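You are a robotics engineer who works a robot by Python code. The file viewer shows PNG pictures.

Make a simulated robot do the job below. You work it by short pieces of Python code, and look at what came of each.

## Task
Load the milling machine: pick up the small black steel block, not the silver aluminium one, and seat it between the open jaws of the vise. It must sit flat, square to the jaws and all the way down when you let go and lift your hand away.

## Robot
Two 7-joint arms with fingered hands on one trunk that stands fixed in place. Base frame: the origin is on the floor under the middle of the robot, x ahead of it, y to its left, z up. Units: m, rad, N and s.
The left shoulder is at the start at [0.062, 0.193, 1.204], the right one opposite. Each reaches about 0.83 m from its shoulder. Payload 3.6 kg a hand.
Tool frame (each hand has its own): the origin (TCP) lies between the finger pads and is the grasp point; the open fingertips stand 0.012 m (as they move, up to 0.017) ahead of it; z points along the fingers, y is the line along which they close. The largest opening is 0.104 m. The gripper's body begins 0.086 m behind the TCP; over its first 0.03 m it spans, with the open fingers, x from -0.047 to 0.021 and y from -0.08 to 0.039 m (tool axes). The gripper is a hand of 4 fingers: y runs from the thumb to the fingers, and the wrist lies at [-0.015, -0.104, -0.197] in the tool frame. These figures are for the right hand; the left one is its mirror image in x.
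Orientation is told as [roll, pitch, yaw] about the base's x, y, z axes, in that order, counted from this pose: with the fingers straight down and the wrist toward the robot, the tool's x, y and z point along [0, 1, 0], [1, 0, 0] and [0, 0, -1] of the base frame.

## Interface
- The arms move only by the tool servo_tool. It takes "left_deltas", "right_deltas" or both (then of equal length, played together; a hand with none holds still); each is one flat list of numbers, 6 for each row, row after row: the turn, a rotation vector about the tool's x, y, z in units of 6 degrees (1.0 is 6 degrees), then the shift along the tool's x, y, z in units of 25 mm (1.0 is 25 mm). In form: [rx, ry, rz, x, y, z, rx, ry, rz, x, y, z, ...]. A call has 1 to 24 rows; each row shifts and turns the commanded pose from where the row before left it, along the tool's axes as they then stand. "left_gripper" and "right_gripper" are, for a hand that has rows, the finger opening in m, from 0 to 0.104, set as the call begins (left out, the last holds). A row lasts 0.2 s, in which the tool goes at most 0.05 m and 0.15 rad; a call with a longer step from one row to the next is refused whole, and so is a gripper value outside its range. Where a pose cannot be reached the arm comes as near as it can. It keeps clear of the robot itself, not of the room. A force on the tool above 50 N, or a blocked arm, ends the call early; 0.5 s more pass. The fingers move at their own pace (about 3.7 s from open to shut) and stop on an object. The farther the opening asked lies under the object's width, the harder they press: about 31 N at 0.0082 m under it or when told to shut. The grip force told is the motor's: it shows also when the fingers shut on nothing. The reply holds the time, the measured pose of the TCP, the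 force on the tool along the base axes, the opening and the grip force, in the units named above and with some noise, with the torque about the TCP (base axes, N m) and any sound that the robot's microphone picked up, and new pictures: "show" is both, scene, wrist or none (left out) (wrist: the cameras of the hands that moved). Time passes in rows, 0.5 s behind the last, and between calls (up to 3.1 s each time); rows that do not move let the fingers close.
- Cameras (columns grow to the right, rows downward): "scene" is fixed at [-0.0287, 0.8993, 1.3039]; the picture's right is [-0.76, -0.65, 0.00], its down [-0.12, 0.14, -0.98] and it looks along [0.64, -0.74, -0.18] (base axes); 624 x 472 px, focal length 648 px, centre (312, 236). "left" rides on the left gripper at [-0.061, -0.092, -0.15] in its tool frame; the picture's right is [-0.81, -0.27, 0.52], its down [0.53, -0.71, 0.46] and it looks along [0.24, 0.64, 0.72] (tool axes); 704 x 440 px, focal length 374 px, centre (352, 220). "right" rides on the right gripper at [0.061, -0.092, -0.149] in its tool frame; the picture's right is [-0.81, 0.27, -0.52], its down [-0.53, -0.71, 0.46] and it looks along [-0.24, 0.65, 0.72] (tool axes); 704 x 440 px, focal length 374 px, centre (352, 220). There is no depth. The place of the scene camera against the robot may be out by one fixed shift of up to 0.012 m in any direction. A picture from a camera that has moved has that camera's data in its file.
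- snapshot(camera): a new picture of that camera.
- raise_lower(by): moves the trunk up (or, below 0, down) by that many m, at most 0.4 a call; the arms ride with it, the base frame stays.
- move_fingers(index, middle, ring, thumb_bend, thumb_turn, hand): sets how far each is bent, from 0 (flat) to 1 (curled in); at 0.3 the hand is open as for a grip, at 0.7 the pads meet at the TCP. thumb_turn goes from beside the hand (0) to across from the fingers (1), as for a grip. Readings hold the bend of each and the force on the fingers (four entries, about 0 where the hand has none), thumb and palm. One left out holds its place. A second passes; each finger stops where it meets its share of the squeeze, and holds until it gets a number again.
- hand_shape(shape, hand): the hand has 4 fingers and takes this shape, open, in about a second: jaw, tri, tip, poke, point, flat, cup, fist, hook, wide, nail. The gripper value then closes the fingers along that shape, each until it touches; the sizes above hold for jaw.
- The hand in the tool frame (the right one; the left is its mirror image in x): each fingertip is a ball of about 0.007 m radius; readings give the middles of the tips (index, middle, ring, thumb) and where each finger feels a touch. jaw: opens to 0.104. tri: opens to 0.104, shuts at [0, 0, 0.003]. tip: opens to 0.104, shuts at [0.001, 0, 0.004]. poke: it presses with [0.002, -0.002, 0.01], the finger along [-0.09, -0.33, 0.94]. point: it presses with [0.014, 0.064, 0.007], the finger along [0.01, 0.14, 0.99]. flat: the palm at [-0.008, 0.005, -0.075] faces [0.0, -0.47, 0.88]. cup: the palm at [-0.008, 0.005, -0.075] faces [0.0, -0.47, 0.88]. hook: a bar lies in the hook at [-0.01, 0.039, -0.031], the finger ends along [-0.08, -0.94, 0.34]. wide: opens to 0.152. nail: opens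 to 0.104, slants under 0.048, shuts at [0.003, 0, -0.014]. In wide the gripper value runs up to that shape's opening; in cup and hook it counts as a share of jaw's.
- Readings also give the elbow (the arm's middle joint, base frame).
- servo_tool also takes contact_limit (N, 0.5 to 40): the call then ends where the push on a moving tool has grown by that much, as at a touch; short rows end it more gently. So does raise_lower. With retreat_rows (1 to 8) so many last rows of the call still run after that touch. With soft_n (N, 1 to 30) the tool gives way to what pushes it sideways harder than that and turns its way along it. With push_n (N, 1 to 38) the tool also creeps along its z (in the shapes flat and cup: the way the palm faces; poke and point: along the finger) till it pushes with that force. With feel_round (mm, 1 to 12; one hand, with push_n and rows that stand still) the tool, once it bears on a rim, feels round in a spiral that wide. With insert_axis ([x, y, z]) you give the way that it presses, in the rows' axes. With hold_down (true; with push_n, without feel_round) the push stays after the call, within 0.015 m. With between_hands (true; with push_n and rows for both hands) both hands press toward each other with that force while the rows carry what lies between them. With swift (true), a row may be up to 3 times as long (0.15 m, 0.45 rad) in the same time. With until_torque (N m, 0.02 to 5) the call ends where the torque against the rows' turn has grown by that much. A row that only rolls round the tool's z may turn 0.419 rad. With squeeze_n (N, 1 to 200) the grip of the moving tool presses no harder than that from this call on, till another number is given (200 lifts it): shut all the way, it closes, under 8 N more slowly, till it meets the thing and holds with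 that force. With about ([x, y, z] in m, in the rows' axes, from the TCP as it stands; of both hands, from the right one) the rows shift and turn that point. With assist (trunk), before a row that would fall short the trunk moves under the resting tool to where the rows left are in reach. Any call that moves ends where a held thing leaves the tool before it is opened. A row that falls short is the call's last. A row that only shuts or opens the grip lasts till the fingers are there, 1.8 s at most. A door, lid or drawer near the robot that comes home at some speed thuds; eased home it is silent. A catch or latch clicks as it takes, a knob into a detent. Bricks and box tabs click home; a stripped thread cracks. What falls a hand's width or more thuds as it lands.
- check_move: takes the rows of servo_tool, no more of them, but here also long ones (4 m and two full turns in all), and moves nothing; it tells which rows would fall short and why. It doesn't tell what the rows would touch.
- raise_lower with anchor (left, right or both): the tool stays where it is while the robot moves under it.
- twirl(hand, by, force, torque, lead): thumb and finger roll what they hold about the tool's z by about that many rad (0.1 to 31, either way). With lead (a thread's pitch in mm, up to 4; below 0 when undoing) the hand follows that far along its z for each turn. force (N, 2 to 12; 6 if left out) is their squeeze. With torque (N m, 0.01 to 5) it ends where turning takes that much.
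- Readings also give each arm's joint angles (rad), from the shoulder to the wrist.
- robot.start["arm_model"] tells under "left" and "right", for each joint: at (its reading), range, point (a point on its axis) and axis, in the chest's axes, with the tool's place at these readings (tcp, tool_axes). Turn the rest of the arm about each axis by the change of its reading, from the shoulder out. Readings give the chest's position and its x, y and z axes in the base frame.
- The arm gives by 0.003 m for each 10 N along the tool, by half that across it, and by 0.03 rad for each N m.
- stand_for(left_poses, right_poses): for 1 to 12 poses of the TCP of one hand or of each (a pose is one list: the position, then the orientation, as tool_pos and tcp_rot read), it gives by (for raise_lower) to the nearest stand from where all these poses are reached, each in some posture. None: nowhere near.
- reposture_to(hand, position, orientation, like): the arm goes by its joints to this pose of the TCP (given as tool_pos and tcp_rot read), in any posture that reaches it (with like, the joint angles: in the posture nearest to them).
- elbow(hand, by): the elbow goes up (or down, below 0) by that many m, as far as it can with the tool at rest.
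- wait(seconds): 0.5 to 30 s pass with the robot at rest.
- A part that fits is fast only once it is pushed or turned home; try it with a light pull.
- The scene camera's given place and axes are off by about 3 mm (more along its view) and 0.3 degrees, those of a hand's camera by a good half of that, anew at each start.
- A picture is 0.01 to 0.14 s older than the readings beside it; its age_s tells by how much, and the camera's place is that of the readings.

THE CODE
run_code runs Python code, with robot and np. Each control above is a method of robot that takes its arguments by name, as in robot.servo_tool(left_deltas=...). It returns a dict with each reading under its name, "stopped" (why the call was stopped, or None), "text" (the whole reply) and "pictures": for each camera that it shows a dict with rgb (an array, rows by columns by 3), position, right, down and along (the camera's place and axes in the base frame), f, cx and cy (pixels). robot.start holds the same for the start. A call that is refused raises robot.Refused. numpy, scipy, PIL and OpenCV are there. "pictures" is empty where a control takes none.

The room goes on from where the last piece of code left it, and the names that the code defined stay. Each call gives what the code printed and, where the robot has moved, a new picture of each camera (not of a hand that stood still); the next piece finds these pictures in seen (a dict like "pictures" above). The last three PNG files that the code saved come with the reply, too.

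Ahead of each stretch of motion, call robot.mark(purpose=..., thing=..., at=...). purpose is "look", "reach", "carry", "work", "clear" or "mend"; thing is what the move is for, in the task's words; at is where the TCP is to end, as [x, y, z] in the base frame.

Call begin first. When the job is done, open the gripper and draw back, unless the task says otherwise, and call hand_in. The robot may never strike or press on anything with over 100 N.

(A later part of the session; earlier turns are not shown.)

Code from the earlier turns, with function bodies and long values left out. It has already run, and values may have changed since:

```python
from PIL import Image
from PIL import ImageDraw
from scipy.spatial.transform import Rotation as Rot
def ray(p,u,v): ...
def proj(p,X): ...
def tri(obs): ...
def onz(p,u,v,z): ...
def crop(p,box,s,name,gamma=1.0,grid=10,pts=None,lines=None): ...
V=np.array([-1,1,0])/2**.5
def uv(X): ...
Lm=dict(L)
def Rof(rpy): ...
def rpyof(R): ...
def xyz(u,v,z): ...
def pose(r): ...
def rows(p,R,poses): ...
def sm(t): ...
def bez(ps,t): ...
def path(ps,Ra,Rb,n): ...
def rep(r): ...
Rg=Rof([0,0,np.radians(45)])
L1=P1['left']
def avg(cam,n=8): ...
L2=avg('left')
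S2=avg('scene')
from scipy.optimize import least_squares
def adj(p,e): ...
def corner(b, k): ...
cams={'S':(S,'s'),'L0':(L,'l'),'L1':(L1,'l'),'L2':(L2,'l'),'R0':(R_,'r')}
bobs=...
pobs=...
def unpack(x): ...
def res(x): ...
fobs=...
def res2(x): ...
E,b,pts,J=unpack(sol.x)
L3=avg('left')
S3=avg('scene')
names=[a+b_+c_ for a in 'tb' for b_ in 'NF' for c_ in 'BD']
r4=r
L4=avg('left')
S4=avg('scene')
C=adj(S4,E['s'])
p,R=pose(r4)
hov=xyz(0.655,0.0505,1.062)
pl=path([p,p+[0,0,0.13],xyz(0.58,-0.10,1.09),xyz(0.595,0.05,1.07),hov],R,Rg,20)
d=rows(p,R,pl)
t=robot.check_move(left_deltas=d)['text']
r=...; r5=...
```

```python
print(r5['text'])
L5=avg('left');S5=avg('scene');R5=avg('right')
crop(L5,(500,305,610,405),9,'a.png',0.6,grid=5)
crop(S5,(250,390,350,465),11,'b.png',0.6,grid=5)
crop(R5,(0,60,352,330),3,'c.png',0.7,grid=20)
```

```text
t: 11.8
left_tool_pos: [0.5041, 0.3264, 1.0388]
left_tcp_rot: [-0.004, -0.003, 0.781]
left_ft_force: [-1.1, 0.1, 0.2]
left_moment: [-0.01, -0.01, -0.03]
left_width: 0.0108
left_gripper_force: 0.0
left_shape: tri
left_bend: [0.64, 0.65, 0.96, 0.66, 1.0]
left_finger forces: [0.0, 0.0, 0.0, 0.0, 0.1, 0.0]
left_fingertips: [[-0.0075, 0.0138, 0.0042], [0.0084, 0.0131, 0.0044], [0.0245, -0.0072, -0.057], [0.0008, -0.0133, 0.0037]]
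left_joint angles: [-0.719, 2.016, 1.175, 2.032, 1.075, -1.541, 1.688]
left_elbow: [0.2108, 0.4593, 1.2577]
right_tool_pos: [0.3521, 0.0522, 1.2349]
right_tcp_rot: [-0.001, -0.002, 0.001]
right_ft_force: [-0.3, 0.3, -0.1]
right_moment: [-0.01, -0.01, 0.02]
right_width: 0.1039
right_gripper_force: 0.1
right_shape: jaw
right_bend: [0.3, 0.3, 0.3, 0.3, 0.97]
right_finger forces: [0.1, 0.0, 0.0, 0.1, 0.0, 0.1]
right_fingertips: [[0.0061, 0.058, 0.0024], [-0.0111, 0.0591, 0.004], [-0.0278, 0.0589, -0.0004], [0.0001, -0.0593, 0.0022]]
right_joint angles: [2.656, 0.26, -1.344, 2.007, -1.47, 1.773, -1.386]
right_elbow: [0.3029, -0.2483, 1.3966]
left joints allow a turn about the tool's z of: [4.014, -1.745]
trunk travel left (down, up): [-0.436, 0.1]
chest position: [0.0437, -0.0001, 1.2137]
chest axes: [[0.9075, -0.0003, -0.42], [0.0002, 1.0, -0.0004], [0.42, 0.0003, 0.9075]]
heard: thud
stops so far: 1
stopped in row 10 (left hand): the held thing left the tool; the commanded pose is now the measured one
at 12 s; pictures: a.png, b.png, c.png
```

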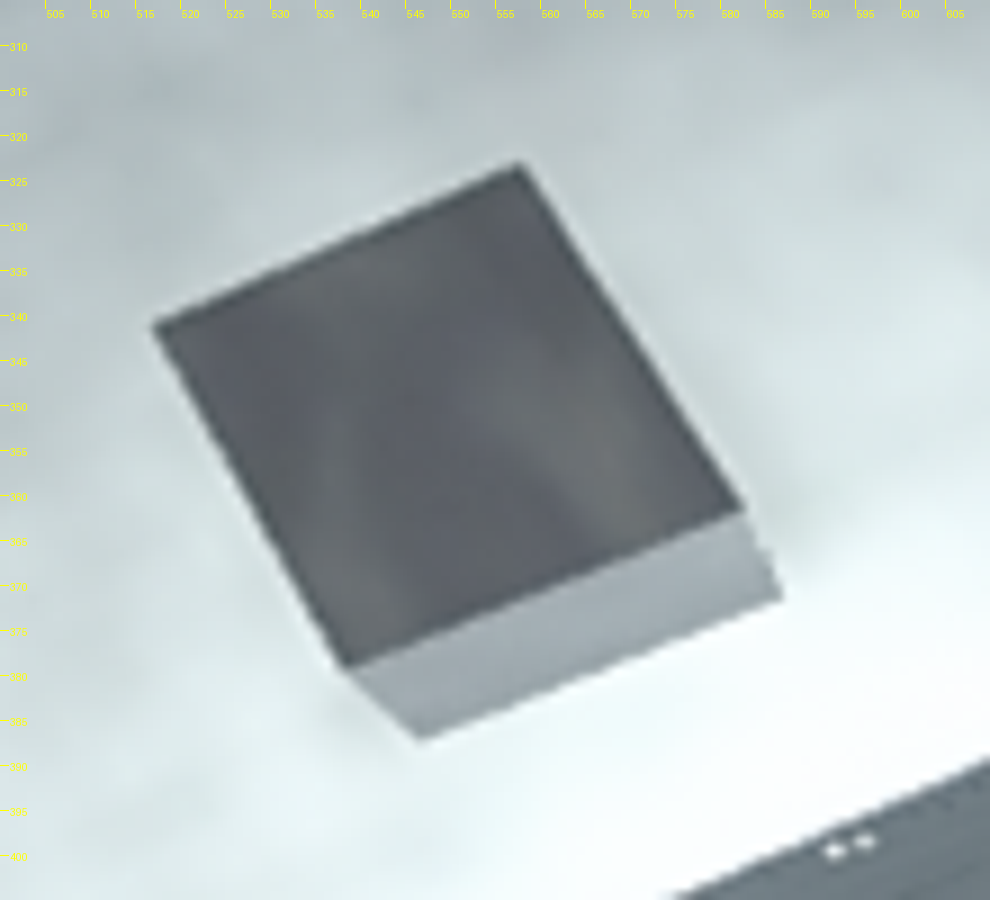

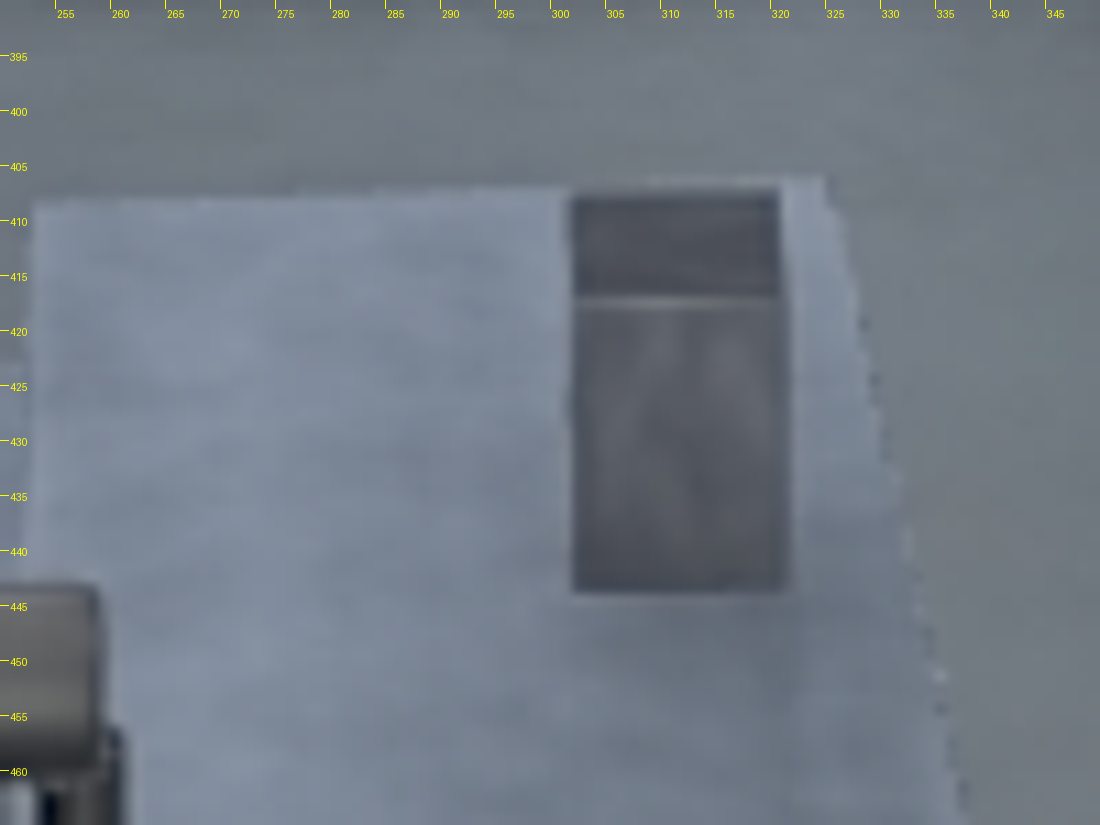

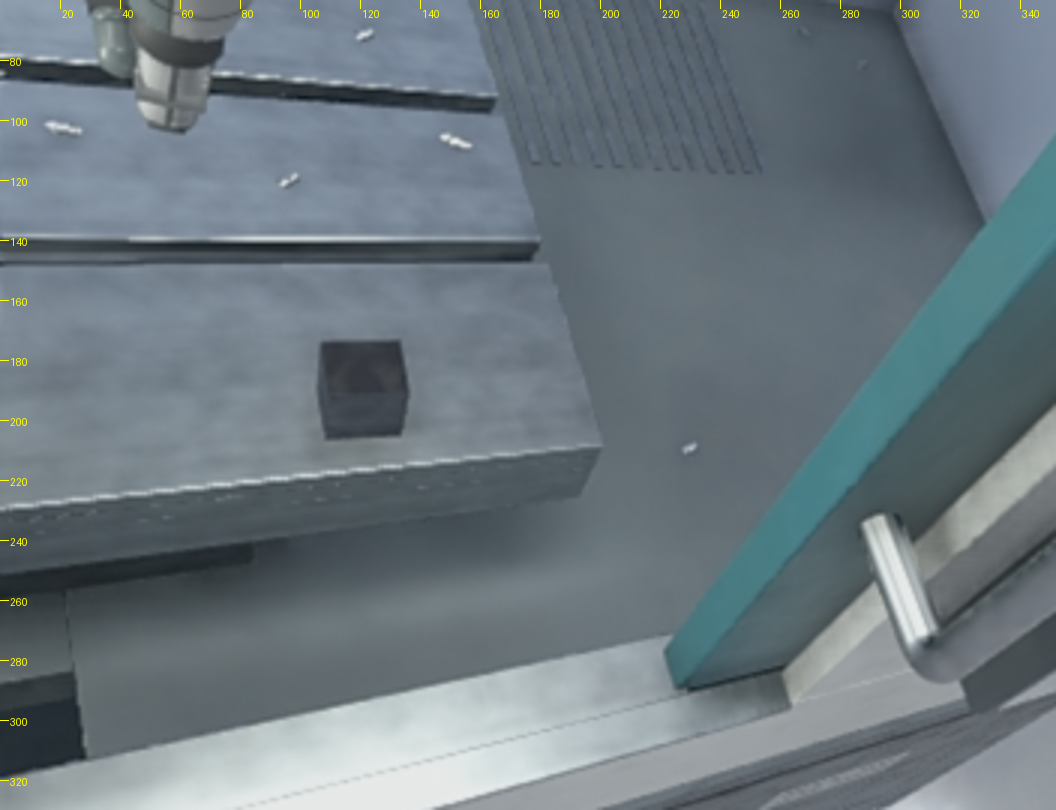

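```python
import cv2
from scipy.ndimage import map_coordinates,gaussian_filter
ob5=[(adj(L5,E['l']),dict(tNB=(516.7,340.8),tFB=(557.8,322.7),tFD=(582.8,361.7),tND=(538,379.4),bND=(546.7,387.3),bFD=(587,371.2))),
(adj(S5,E['s']),dict(tFB=(301.7,407.7),tFD=(321,407.3),tNB=(302,417.7),tND=(321.7,417.2),bNB=(302,444),bND=(321.7,443.8))),
(adj(R5,E['r']),dict(tNB=(106.5,173.7),tFB=(133.5,173.3),bND=(108.5,206),bFD=(133.7,205)))]
def f(x):
    bb=np.r_[x,b[6],b[5],b[4]]
    return np.concatenate([proj(C,corner(bb,k))-q for C,o in ob5 for k,q in o.items()])
s5=least_squares(f,[0.556,-0.19,0.899,0],x_scale=0.001);b5=np.r_[s5.x,b[6],b[5],b[4]];print(b5,np.round(s5.fun,1))
def rect(C,P00,P10,P01,w,h,m=0.1):
    a,c_=np.meshgrid(np.linspace(m,1-m,w),np.linspace(m,1-m,h))
    X=P00+a[...,None]*(P10-P00)+c_[...,None]*(P01-P00)
    d=X-C['position'];z=d@C['along'];u=C['cx']+C['f']*(d@C['right'])/z-.5;v=C['cy']+C['f']*(d@C['down'])/z-.5
    im=np.stack([map_coordinates(C['rgb'][...,i].astype(float),[v,u],order=3) for i in range(3)],-1)
    A=np.c_[a.ravel(),c_.ravel(),np.ones(a.size)]
    im=im-(A@np.linalg.lstsq(A,im.reshape(-1,3),rcond=None)[0]).reshape(im.shape)
    return np.clip(128+im/im.std()*45,0,255).astype(np.uint8)
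def face(C,t,bb,ks):
    P_=[corner(bb,k) for k in ks]
    return rect(adj(C,E[t]),*P_,int(np.linalg.norm(P_[1]-P_[0])*7000),int(np.linalg.norm(P_[2]-P_[0])*7000))
items=[('old N (B left)',face(S2,'s',b,['tNB','tND','bNB'])),('old D (N left)',face(L2,'l',b,['tND','tFD','bND'])),('old top (N left,B up)',face(L2,'l',b,['tNB','tFB','tND'])),('old N L1',face(L1,'l',b,['tNB','tND','bNB'])),
('new N (B left)',face(S5,'s',b5,['tNB','tND','bNB'])),('new top (N left,B up)',face(L5,'l',b5,['tNB','tFB','tND'])),('new D R',face(R5,'r',b5,['tND','tFD','bND'])),('new D L',face(L5,'l',b5,['tND','tFD','bND'])),
('old F (B left)',face(L3,'l',b,['tFB','tFD','bFB'])),('old D L3',face(L3,'l',b,['tND','tFD','bND'])),('old top L1',face(L1,'l',b,['tNB','tFB','tND'])),('old top L0',face(Lm,'l',b,['tNB','tFB','tND']))]
def sheet(items,name):
    im=Image.new('RGB',(1200,310*((len(items)+3)//4)));dd=ImageDraw.Draw(im)
    for i,(n_,a) in enumerate(items):
        im.paste(Image.fromarray(a),(i%4*300,i//4*310+15));dd.text((i%4*300,i//4*310),n_)
    im.save(name)
sheet(items,'a.png')
```

```text
[ 0.561  -0.1872  0.8993 -0.0457  0.0269  0.03    0.0395] [ 0.8  0.5  0.9  0.3  0.9 -0.3  0.8  0.2  0.5  0.2  0.5  0.2 -0.9 -0.4
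 -1.2 -0.1 -1.1 -0.8 -1.2 -0.5 -1.1 -0.4 -1.3 -0.4 -1.6 -0.2 -1.9  0.1
 -2.2  0.6 -1.7  0.3]
at 12 s; pictures: a.png
```

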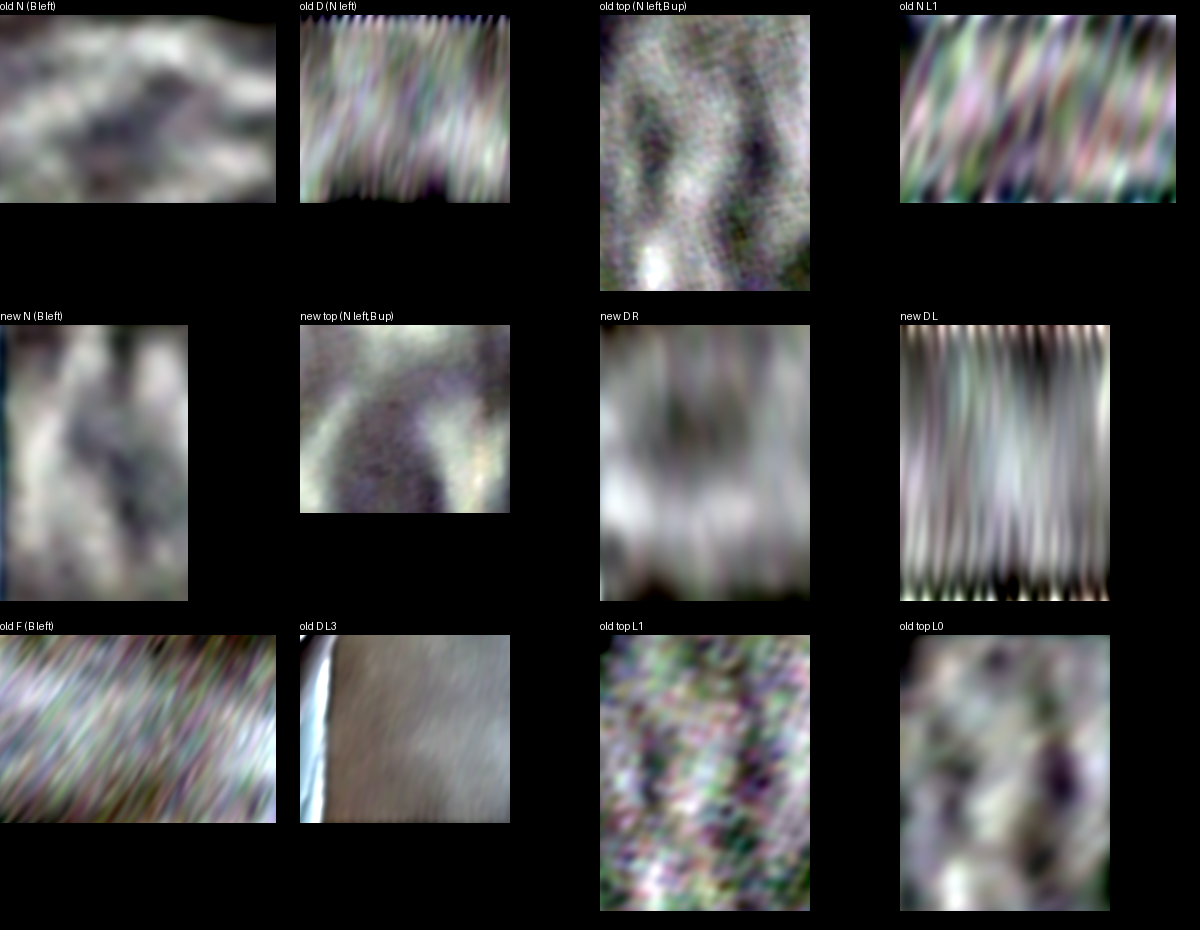

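```python
def Rz(a): return Rot.from_rotvec([0,0,a]).as_matrix()
def Rside(yawb,lean):
    # fingers close across the block's 30 mm; lean>0: wrist toward the back wall
    return Rz(yawb)@Rot.from_rotvec(V*np.radians(lean)).as_matrix()@Rof([0,0,-np.pi/4])
AM=robot.start['arm_model']['left']
p,R=pose(r5)
Ra=Rside(b5[3],18);Rb=Rside(b5[3],-62);Rc=Rside(0,-25)
ga=xyz(b5[0]+0.001,b5[1],b5[2]-0.017)-Ra@[0,0,0.0035]
W=np.array([0.015,-0.104,-0.197])
print(uv(ga),uv(ga+Ra@W))
prea=ga+[0,0,0.04]
pl=path([p,prea+[0,0,0.04],prea],R,Ra,18)
print(np.array([np.r_[uv(q),uv(q+Q@W)] for q,Q in pl])[::3])
print(robot.check_move(left_deltas=rows(p,R,pl))['text'])
seq=[(prea,Ra),(ga,Ra),(ga+[0,0,0.01],Ra),(xyz(0.585,-0.187,0.885),Rb),(xyz(0.585,-0.187,0.879),Rb),(xyz(0.585,-0.187,0.879),Rc),(xyz(0.585,-0.187,1.06),Rc),(xyz(0.62,0.05,1.06),Rc),(xyz(0.70,0.05,1.06),Rc),(xyz(0.70,0.05,1.04),Rc)]
print(robot.check_move(left_deltas=rows(p,R,seq))['text'])
```

```text
[ 0.5631 -0.1872  0.8857] [ 0.6429 -0.0868  1.0684]
[[ 0.5868 -0.1267  1.0375  0.483  -0.1086  1.2343]
 [ 0.5815 -0.1402  1.0209  0.4893 -0.0981  1.2198]
 [ 0.5737 -0.1601  0.9934  0.5125 -0.082   1.1934]
 [ 0.5673 -0.1765  0.9648  0.5552 -0.072   1.1617]
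 [ 0.5639 -0.185   0.9419  0.6028 -0.0749  1.1323]
 [ 0.5631 -0.1871  0.9285  0.6358 -0.084   1.1127]]
every row is in reach
left fingertips at the last pose, as now bent (base frame): [[0.533, 0.25, 0.925], [0.543, 0.264, 0.92], [0.557, 0.298, 0.971], [0.524, 0.272, 0.924]]
every row is in reach
left fingertips at the last pose, as now bent (base frame): [[0.465, 0.517, 1.034], [0.474, 0.53, 1.041], [0.455, 0.534, 1.102], [0.454, 0.538, 1.038]]
at 12 s; pictures: scene
```

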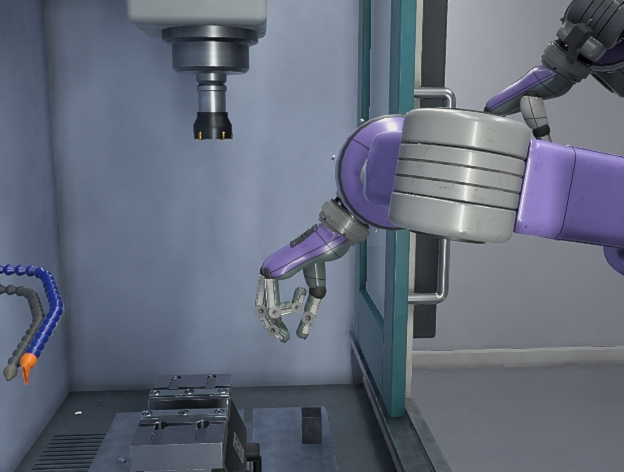

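```python
robot.mark(purpose="mend",thing="small black steel block",at=[float(x) for x in ga])
r=robot.servo_tool(left_deltas=rows(p,R,pl),left_gripper=0.052);rep(r);r6=r
L6=avg('left');S6=avg('scene')
C=adj(L6,E['l']);q=proj(C,corner(b5,'tFB'));print(q)
crop(L6,(330,250,470,400),7,'a.png',0.55,pts=[proj(C,corner(b5,k)) for k in names])
```

```text
stopped None t 16.0
  left_tool_pos [0.532, 0.2656, 0.927]
  left_tcp_rot [-0.315, 0.004, -0.831]
  left_ft_force [-0.1, 0.1, 1.0]
  left_moment [-0.01, -0.01, 0.03]
  left_width 0.05
  left_gripper_force 0.0
  left_shape tri
  left_bend [0.5, 0.5, 0.95, 0.51, 1.0]
  left_finger forces [0.0, 0.1, 0.1, 0.0, 0.0, 0.1]
  left_fingertips [[-0.0092, 0.0321, 0.0038], [0.0088, 0.0323, 0.004], [0.0249, -0.0068, -0.0552], [0.0, -0.0346, 0.0036]]
  left_joint angles [-1.054, 2.129, 1.115, 1.339, 2.445, -0.885, -0.82]
  left_elbow [0.2502, 0.445, 1.2099]
  left joints allow a turn about the tool's z of [0.698, -2.618]
  chest position [0.0424, 0.0004, 1.2132]
  uv [ 0.564  -0.1884  0.927 ]
[345.8744 302.7781]
at 16 s; pictures: scene, left, a.png
```

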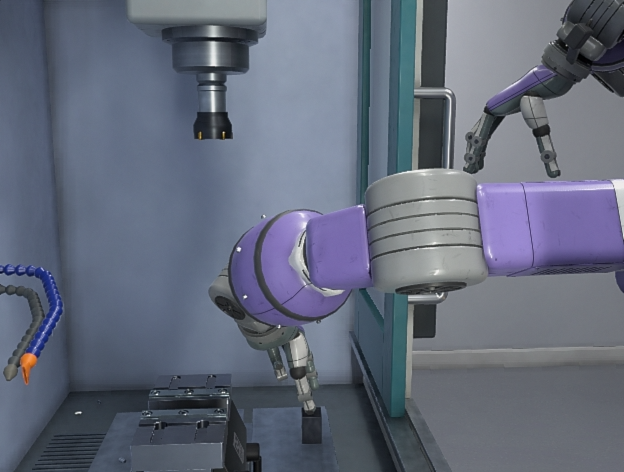

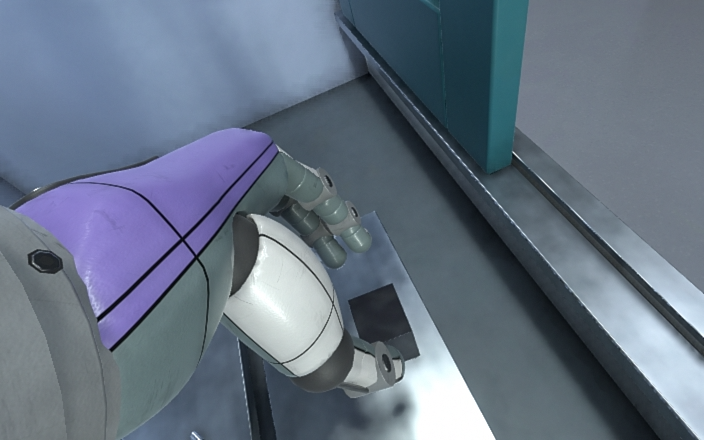

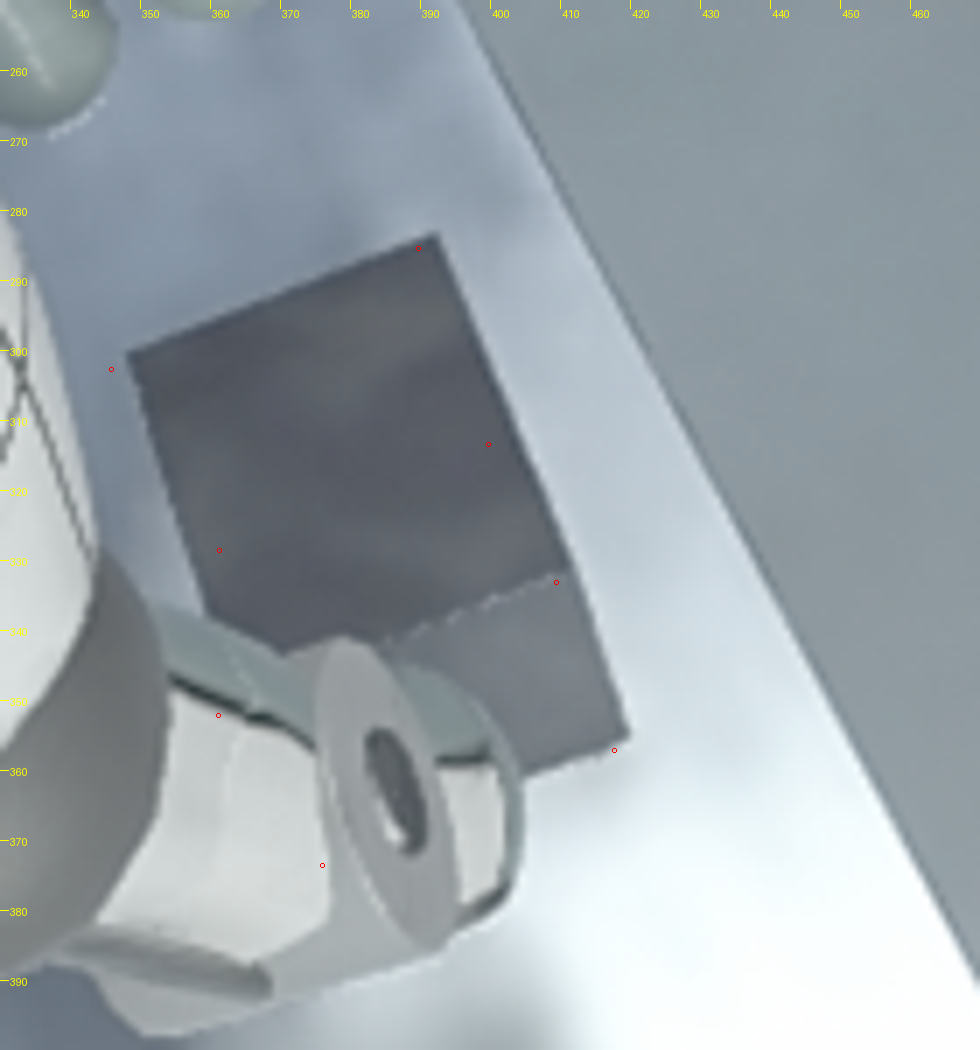

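```python
cams.update({'L3':(L3,'l'),'L5':(L5,'l'),'L6':(L6,'l'),'R5':(R5,'r')})
BO=[dict(stand=False,x0=b[[0,1,3]],obs=dict(bobs,L3=dict(tFB=(361.8,239.7),tFD=(388,308.6),bFB=(386.5,260.5),bFD=(413.8,324.5)))),
    dict(stand=True,x0=b5[[0,1,3]],obs={'L5':ob5[0][1],'S':ob5[1][1],'R5':ob5[2][1],'L6':dict(tFB=(348,300.4),tFD=(392.4,283.1),tND=(411.5,331.1),bND=(420,355.3))})]
def BA():
    pk=list(pobs);ck=list(cams)
    def un(x):
        E={'s':x[0:6],'l':x[6:12],'r':x[12:18]};dim=x[18:21];zt=x[21];i=22;bs=[]
        for o in BO:
            dd=dim[::-1] if o['stand'] else dim
            bs.append(np.r_[x[i],x[i+1],zt+dd[2],x[i+2],dd]);i+=3
        pts=x[i:i+3*len(pk)].reshape(-1,3);J=x[i+3*len(pk):].reshape(-1,6)
        return E,bs,pts,J
    def rs(x):
        E,bs,pts,J=un(x);C={k:adj(adj(c_,E[t]),J[i]*(t!='s')) for i,(k,(c_,t)) in enumerate(cams.items())};o=[]
        for bb,B in zip(bs,BO):
            for k,ob in B['obs'].items():
                for n_,q in ob.items(): o+=list((proj(C[k],corner(bb,n_))-q)/0.4)
        for X,k in zip(pts,pk):
            for cn,u_,v_ in pobs[k]: o+=list((proj(C[cn],X)-(u_,v_))/0.6)
        for X,q in fobs: o+=list(proj(C['S'],X)-q)
        o+=list(E['s'][:3]/0.006)+list(E['s'][3:]/0.005)
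        for t in 'lr': o+=list(E[t][:3]/0.0017)+list(E[t][3:]/0.003)
        o+=list((J[:,:3]/0.0004).ravel())+list((J[:,3:]/0.001).ravel())
        return np.array(o)
    x0=np.r_[np.zeros(18),[0.0395,0.03,0.027,0.86],np.concatenate([o['x0'] for o in BO]),np.concatenate([tri([(cams[a][0],b_,c_) for a,b_,c_ in pobs[k]])[0] for k in pk]),np.zeros(6*len(cams))]
    s=least_squares(rs,x0,x_scale=0.001);E,bs,pts,J=un(s.x);print('cost',s.cost,len(s.fun));print(E);print(np.array(bs))
    return E,bs,{k:uv(X) for k,X in zip(pk,pts)},dict(zip(ck,J))
E,bs,PT,J=BA();b5=bs[1]
for k in PT: print(k,PT[k])
```

```text
cost 31.78364224103089 250
{'s': array([-0.0032,  0.0022,  0.0017,  0.0023, -0.0021, -0.0027]), 'l': array([-0.0008, -0.0001, -0.001 ,  0.0016, -0.0017,  0.0032]), 'r': array([ 0.0013, -0.0005, -0.001 ,  0.0005,  0.0018,  0.0001])}
[[ 0.5864 -0.2614  0.8869 -0.0024  0.0395  0.03    0.0271]
 [ 0.5597 -0.1868  0.8993 -0.0501  0.0271  0.03    0.0395]]
farD [ 0.6598 -0.0263  1.024 ]
farB [ 0.7384 -0.0256  1.0247]
s1 [0.6657 0.0276 1.0277]
iD [0.6597 0.0381 1.0242]
n1 [0.6658 0.074  1.0275]
n2 [0.6993 0.074  1.0274]
n3 [0.7333 0.0742 1.0277]
jD [0.6589 0.068  1.0278]
jB [0.739  0.0683 1.0279]
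lab2 [0.6443 0.0648 0.9669]
lab3 [0.6556 0.0654 0.9857]
tc [ 0.5305 -0.2888  0.8598]
at 16 s; pictures: none, as the robot has not moved
```

```python
GP=np.array([0,-0.001,0.0037])
p,R=pose(r6)
Ra=Rside(b5[3],18)
ga=xyz(b5[0]+0.001,b5[1],b5[2]-0.0175)-Ra@GP
robot.mark(purpose="mend",thing="small black steel block",at=[float(x) for x in ga])
r=robot.servo_tool(left_deltas=rows(p,R,path([p,ga+[0,0,0.025],ga],R,Ra,6)));rep(r);r7=r
if r['stopped'] is None and max(r['left_finger forces'])<0.6 and np.linalg.norm(pose(r)[0]-ga)<0.002:
    L7=avg('left')
    r=robot.servo_tool(left_deltas=[0.]*6,left_gripper=0.0,squeeze_n=11);rep(r);r8=r
    L8=avg('left');S8=avg('scene')
    C=adj(L8,E['l']);crop(L8,(290,200,430,380),5,'a.png',0.5,pts=[proj(C,corner(b5,k)) for k in names])
    C=adj(S8,E['s']);crop(S8,(270,380,350,455),10,'b.png',0.6,pts=[proj(C,corner(b5,k)) for k in names])
    R8=avg('right');crop(R8,(60,120,190,230),8,'c.png',0.6)
```

```text
stopped None t 17.7
  left_tool_pos [0.5295, 0.2643, 0.8845]
  left_tcp_rot [-0.315, -0.005, -0.829]
  left_ft_force [-0.7, -0.5, 0.2]
  left_moment [-0.01, 0.01, 0.01]
  left_width 0.05
  left_gripper_force 0.0
  left_shape tri
  left_bend [0.5, 0.5, 0.95, 0.51, 1.0]
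  left_finger forces [0.0, 0.0, 0.0, 0.1, 0.0, 0.1]
  left_fingertips [[-0.0092, 0.0321, 0.0038], [0.0088, 0.0323, 0.004], [0.0249, -0.0068, -0.0552], [0.0, -0.0346, 0.0036]]
  left_joint angles [-1.131, 2.161, 1.079, 1.3, 2.525, -0.813, -0.929]
  left_elbow [0.2544, 0.4389, 1.1961]
  left joints allow a turn about the tool's z of [0.349, -0.873]
  chest position [0.0421, 0.0004, 1.2135]
  uv [ 0.5613 -0.1875  0.8845]
stopped None t 19.4
  left_tool_pos [0.5295, 0.2641, 0.8842]
  left_tcp_rot [-0.315, -0.003, -0.829]
  left_ft_force [-0.7, -0.6, -1.0]
  left_mean force [0.17, -0.04, 0.01]
  left_moment [-0.04, 0.01, -0.02]
  left_width 0.0235
  left_gripper_force 10.6
  left_shape tri
  left_bend [0.61, 0.61, 0.98, 0.6, 1.0]
  left_finger forces [5.4, 4.6, 0.0, 0.0, 10.1, 0.0]
  left_fingertips [[-0.0092, 0.0181, 0.0037], [0.0083, 0.0191, 0.004], [0.0254, -0.0066, -0.0598], [-0.0012, -0.0223, 0.0029]]
  left_touch [[-0.0087, 0.0139, 0.0045], [0.0089, 0.0144, 0.0025], None, [-0.0005, -0.0169, 0.0038]]
  left_joint angles [-1.131, 2.161, 1.079, 1.3, 2.525, -0.813, -0.929]
  left_elbow [0.2544, 0.4389, 1.1961]
  left joints allow a turn about the tool's z of [0.349, -0.873]
  chest position [0.0423, 0.0004, 1.2134]
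  uv [ 0.5612 -0.1877  0.8842]
at 19 s; pictures: scene, left, a.png, b.png, c.png
```

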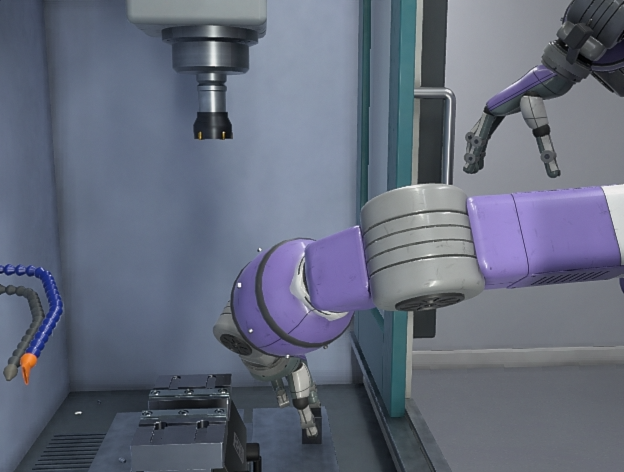

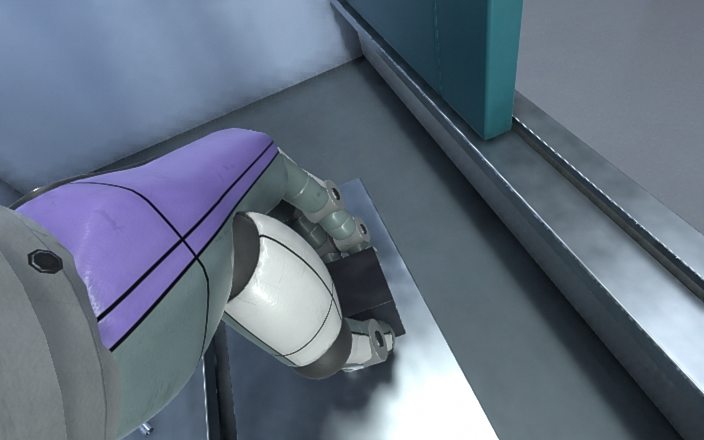

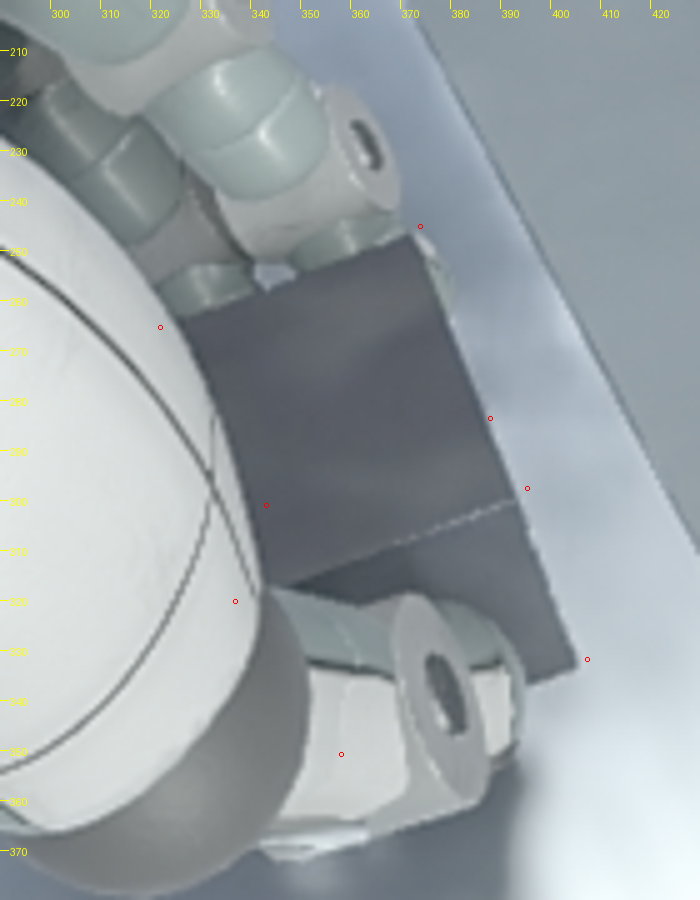

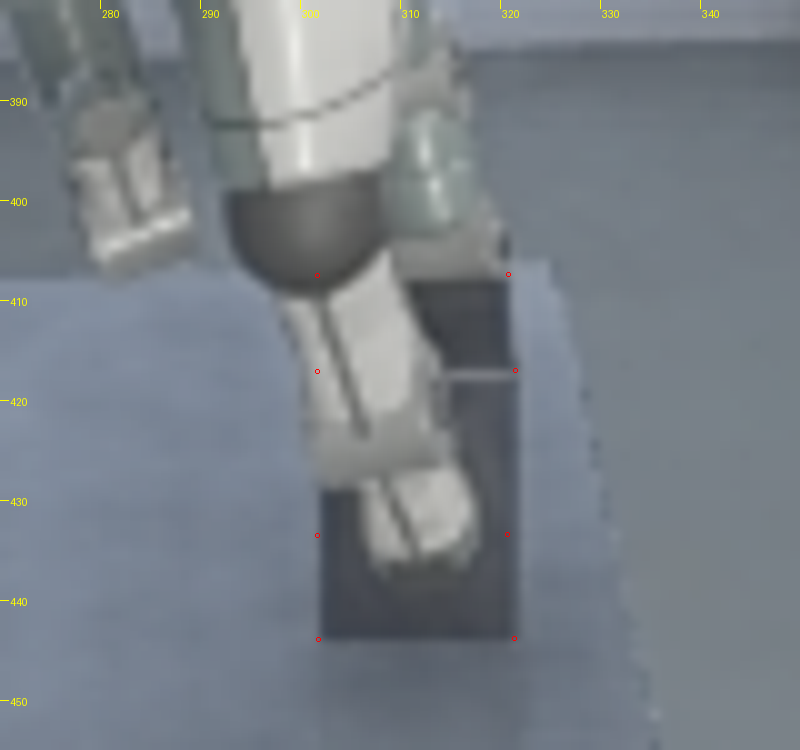

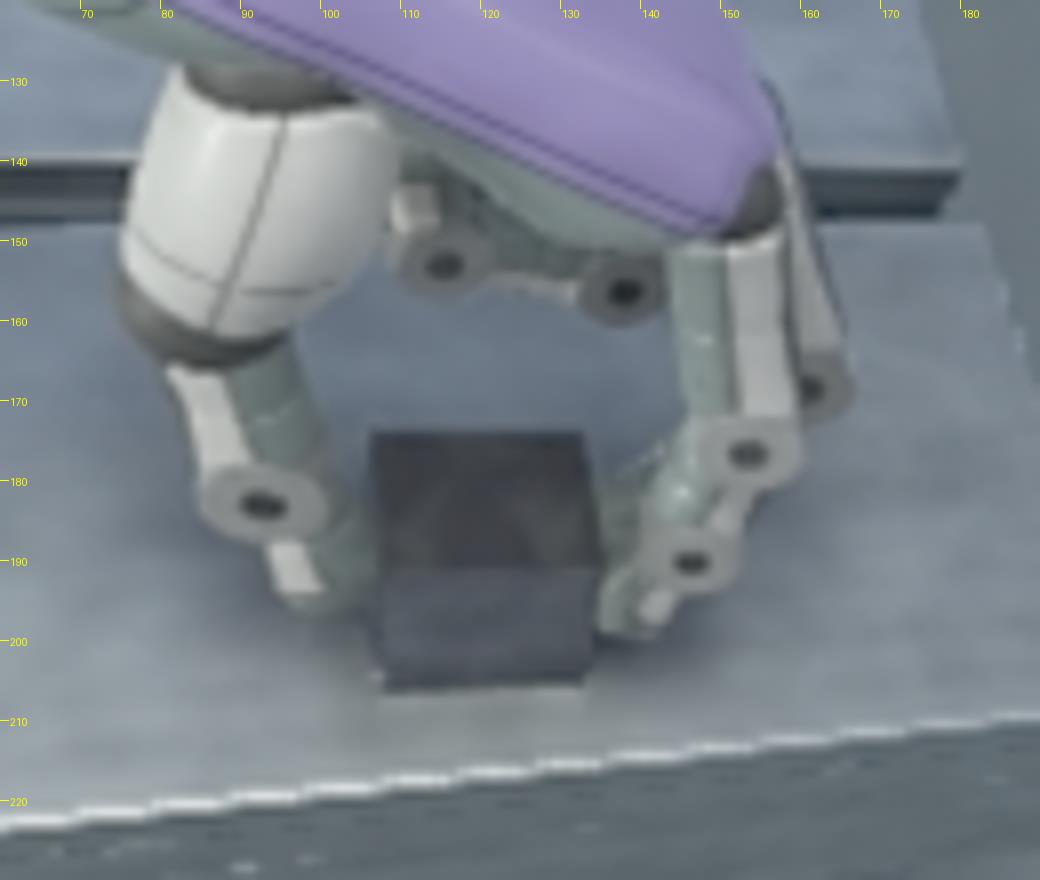

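```python
p,R=pose(r8)
r=robot.servo_tool(left_deltas=rows(p,R,path([p,p+xyz(0.002,0,0.007)],R,R,3)));rep(r);r9=r
L9=avg('left',3);R9=avg('right',3)
r=robot.wait(seconds=1.5);rep(r);r10=r
L10=avg('left',3);R10=avg('right',3)
def strip(ps,box,s,name,gamma=0.55):
    ims=[]
    for q in ps: crop(q,box,s,'/tmp/t.png',gamma);ims.append(np.array(Image.open('/tmp/t.png')))
    Image.fromarray(np.hstack(ims)).save(name)
strip([L8,L9,L10],(310,200,420,380),4,'a.png');strip([R8,R9,R10],(70,140,170,220),5,'b.png')
```

```text
stopped None t 20.4
  left_tool_pos [0.5313, 0.2655, 0.8921]
  left_tcp_rot [-0.314, -0.001, -0.831]
  left_ft_force [0.3, -0.2, -2.6]
  left_moment [0.02, -0.03, 0.02]
  left_width 0.0239
  left_gripper_force 11.1
  left_shape tri
  left_bend [0.61, 0.61, 1.0, 0.6, 1.0]
  left_finger forces [6.1, 4.5, 0.1, 0.1, 10.7, 0.0]
  left_fingertips [[-0.008, 0.0183, 0.0029], [0.0084, 0.0193, 0.0042], [0.0244, -0.0049, -0.0647], [-0.0012, -0.0223, 0.0029]]
  left_touch [[-0.0075, 0.0131, 0.0047], [0.0084, 0.0142, 0.0044], None, [-0.0003, -0.0166, 0.003]]
  left_joint angles [-1.114, 2.159, 1.077, 1.3, 2.52, -0.827, -0.916]
  left_elbow [0.2556, 0.438, 1.1958]
  left joints allow a turn about the tool's z of [0.524, -0.873]
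  chest position [0.0424, 0.0005, 1.2134]
  uv [ 0.5634 -0.1879  0.8921]
stopped None t 21.9
  left_tool_pos [0.5313, 0.2652, 0.892]
  left_tcp_rot [-0.314, -0.001, -0.831]
  left_ft_force [-0.3, -0.1, -2.3]
  left_mean force [0.13, 0.18, -2.33]
  left_moment [0.01, -0.01, 0.02]
  left_width 0.0239
  left_gripper_force 11.2
  left_shape tri
  left_bend [0.61, 0.61, 1.0, 0.6, 1.0]
  left_finger forces [6.2, 4.5, 0.0, 0.0, 10.6, 0.0]
  left_fingertips [[-0.008, 0.0183, 0.0029], [0.0084, 0.0193, 0.0042], [0.0244, -0.0049, -0.0647], [-0.0012, -0.0223, 0.0029]]
  left_touch [[-0.0074, 0.0142, 0.0045], [0.0089, 0.0144, 0.004], None, [0.0002, -0.0177, 0.0026]]
  left_joint angles [-1.114, 2.159, 1.077, 1.3, 2.52, -0.827, -0.916]
  left_elbow [0.2556, 0.438, 1.1958]
  chest position [0.0424, 0.0005, 1.2134]
  uv [ 0.5632 -0.1882  0.892 ]
at 22 s; pictures: scene, left, a.png, t.png, b.png
```

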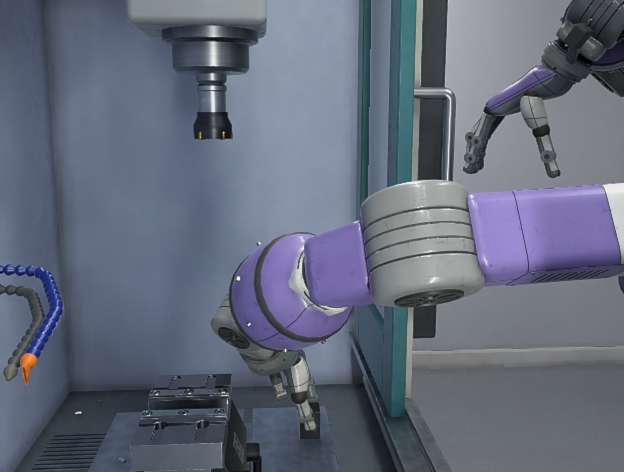

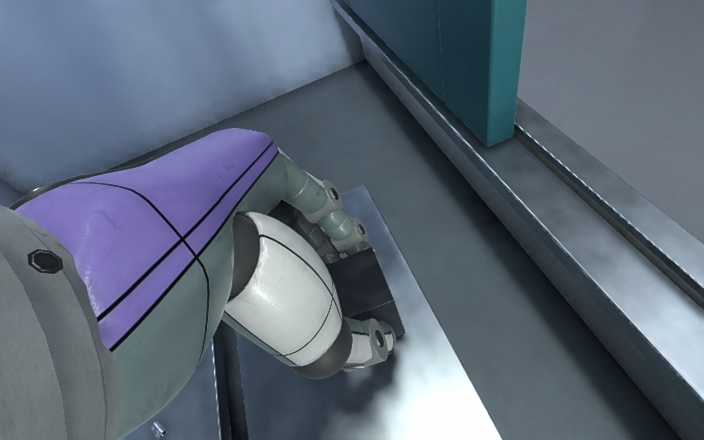

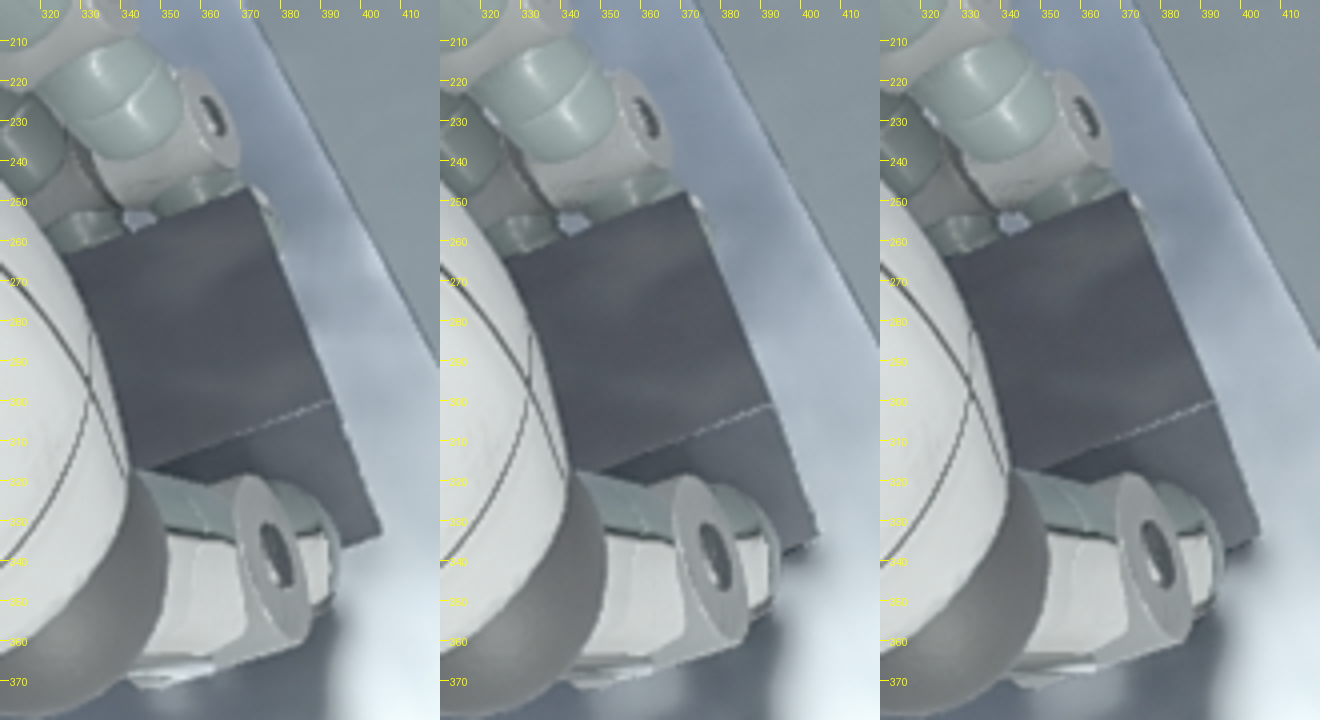

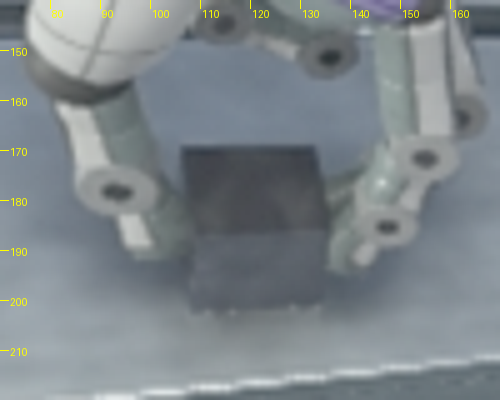

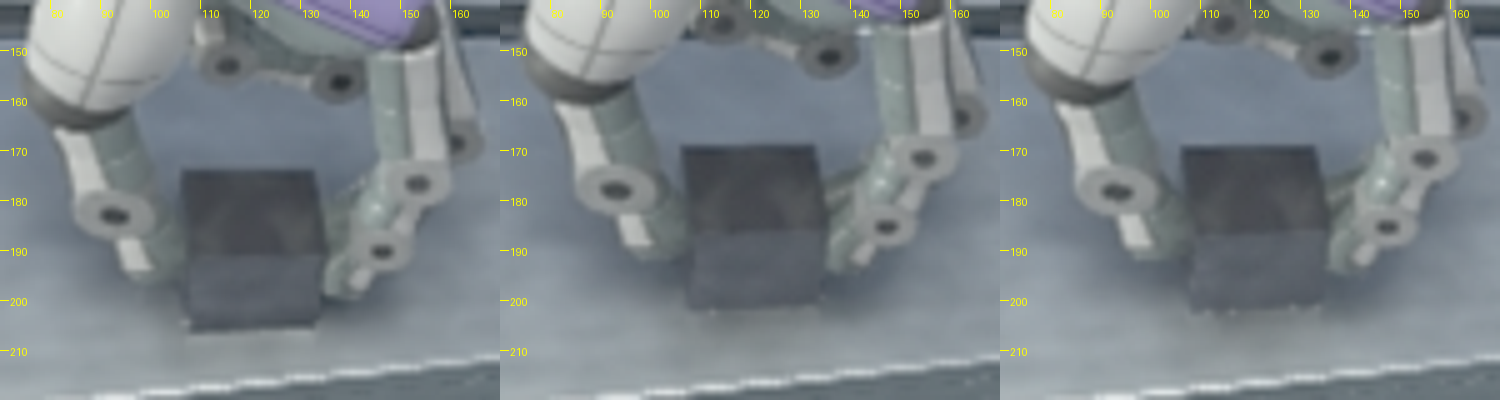

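```python
ZT=b5[2]-b5[6]
p8,R8_=pose(r8)
Ct=np.array([R8_.T@(corner(b5,k)+xyz(0.0005,0.0007,0)-p8) for k in names]);cc=Ct.mean(0)
p,R=pose(r10)
Rb=Rside(0,-63)
c0=p+R@cc
low=lambda q,Q:(q+Ct@Q.T)[:,2].min()-ZT
c1=xyz(0.582,-0.185,0);c1[2]=ZT-((Ct-cc)@Rb.T)[:,2].min()+0.004
pl=[(c_-Q@cc,Q) for c_,Q in path([c0,(c0+c1)/2+[0,0,0.012],c1],R,Rb,17)]
for q,Q in pl: print(uv(q),round(low(q,Q),4),round((q+Q@r10['left_fingertips'][0])[2]-ZT,4),uv(q+Q@W))
d=rows(p,R,pl);t=robot.check_move(left_deltas=d)['text'];print(t)
if t.startswith('every'):
    robot.mark(purpose="mend",thing="small black steel block",at=[float(x) for x in pl[-1][0]-[0,0,0.004]])
    r=robot.servo_tool(left_deltas=d);rep(r);r11=r
    L11=avg('left');S11=avg('scene');R11=avg('right')
    strip([L10,L11],(310,200,420,380),4,'a.png');crop(S11,(255,385,365,460),10,'b.png',0.6);crop(R11,(60,120,190,230),6,'c.png',0.6)
```

```text
[ 0.5633 -0.1881  0.8922] 0.0077 0.032 [ 0.6405 -0.0874  1.0759]
[ 0.5637 -0.1881  0.8927] 0.0076 0.0321 [ 0.6334 -0.0871  1.0792]
[ 0.5643 -0.188   0.8933] 0.0075 0.0322 [ 0.622  -0.0867  1.0837]
[ 0.5651 -0.1879  0.894 ] 0.0073 0.0322 [ 0.6069 -0.0861  1.0883]
[ 0.566  -0.1878  0.8946] 0.0071 0.0319 [ 0.5885 -0.0855  1.0918]
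[ 0.567  -0.1877  0.8949] 0.0068 0.0314 [ 0.5677 -0.0848  1.0931]
[ 0.5681 -0.1875  0.8949] 0.0065 0.0305 [ 0.5452 -0.0842  1.0915]
[ 0.5693 -0.1874  0.8944] 0.0062 0.0291 [ 0.5221 -0.0837  1.0865]
[ 0.5705 -0.1872  0.8935] 0.0059 0.0275 [ 0.4995 -0.0832  1.0779]
[ 0.5717 -0.1871  0.8922] 0.0056 0.0255 [ 0.4784 -0.0828  1.0662]
[ 0.573  -0.187   0.8906] 0.0053 0.0233 [ 0.4595 -0.0826  1.0521]
[ 0.5742 -0.1869  0.8887] 0.005 0.021 [ 0.4435 -0.0825  1.0367]
[ 0.5753 -0.1868  0.8868] 0.0047 0.0189 [ 0.4306 -0.0824  1.0212]
[ 0.5762 -0.1867  0.885 ] 0.0044 0.0169 [ 0.4209 -0.0824  1.007 ]
[ 0.5769 -0.1866  0.8835] 0.0042 0.0153 [ 0.4142 -0.0825  0.9954]
[ 0.5774 -0.1866  0.8825] 0.0041 0.0142 [ 0.4102 -0.0825  0.9877]
[ 0.5776 -0.1865  0.8821] 0.004 0.0139 [ 0.4089 -0.0825  0.9849]
every row is in reach
left fingertips at the last pose, as now bent (base frame): [[0.553, 0.264, 0.873], [0.559, 0.269, 0.888], [0.504, 0.248, 0.934], [0.527, 0.294, 0.881]]
stopped None t 26.1
  left_tool_pos [0.5418, 0.2763, 0.8816]
  left_tcp_rot [1.102, 0.001, -0.79]
  left_ft_force [-0.7, 0.7, -2.6]
  left_moment [-0.02, -0.01, 0.0]
  left_width 0.0229
  left_gripper_force 11.1
  left_shape tri
  left_bend [0.61, 0.61, 1.0, 0.6, 1.0]
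  left_finger forces [6.1, 4.5, 0.0, 0.0, 10.6, 0.0]
  left_fingertips [[-0.0081, 0.0194, 0.0034], [0.0084, 0.0193, 0.0042], [0.0244, -0.0049, -0.0647], [-0.0012, -0.0223, 0.0029]]
  left_touch [[-0.0076, 0.0141, 0.0041], [0.0088, 0.0137, 0.004], None, [0.0004, -0.0172, 0.0034]]
  left_joint angles [-1.045, 2.3, 0.609, 2.049, -0.271, -1.23, 1.045]
  left_elbow [0.284, 0.4144, 1.2008]
  left joints allow a turn about the tool's z of [1.92, -0.524]
  chest position [0.0437, 0.0002, 1.2124]
  uv [ 0.5785 -0.1877  0.8816]
at 26 s; pictures: scene, left, a.png, b.png, c.png
```

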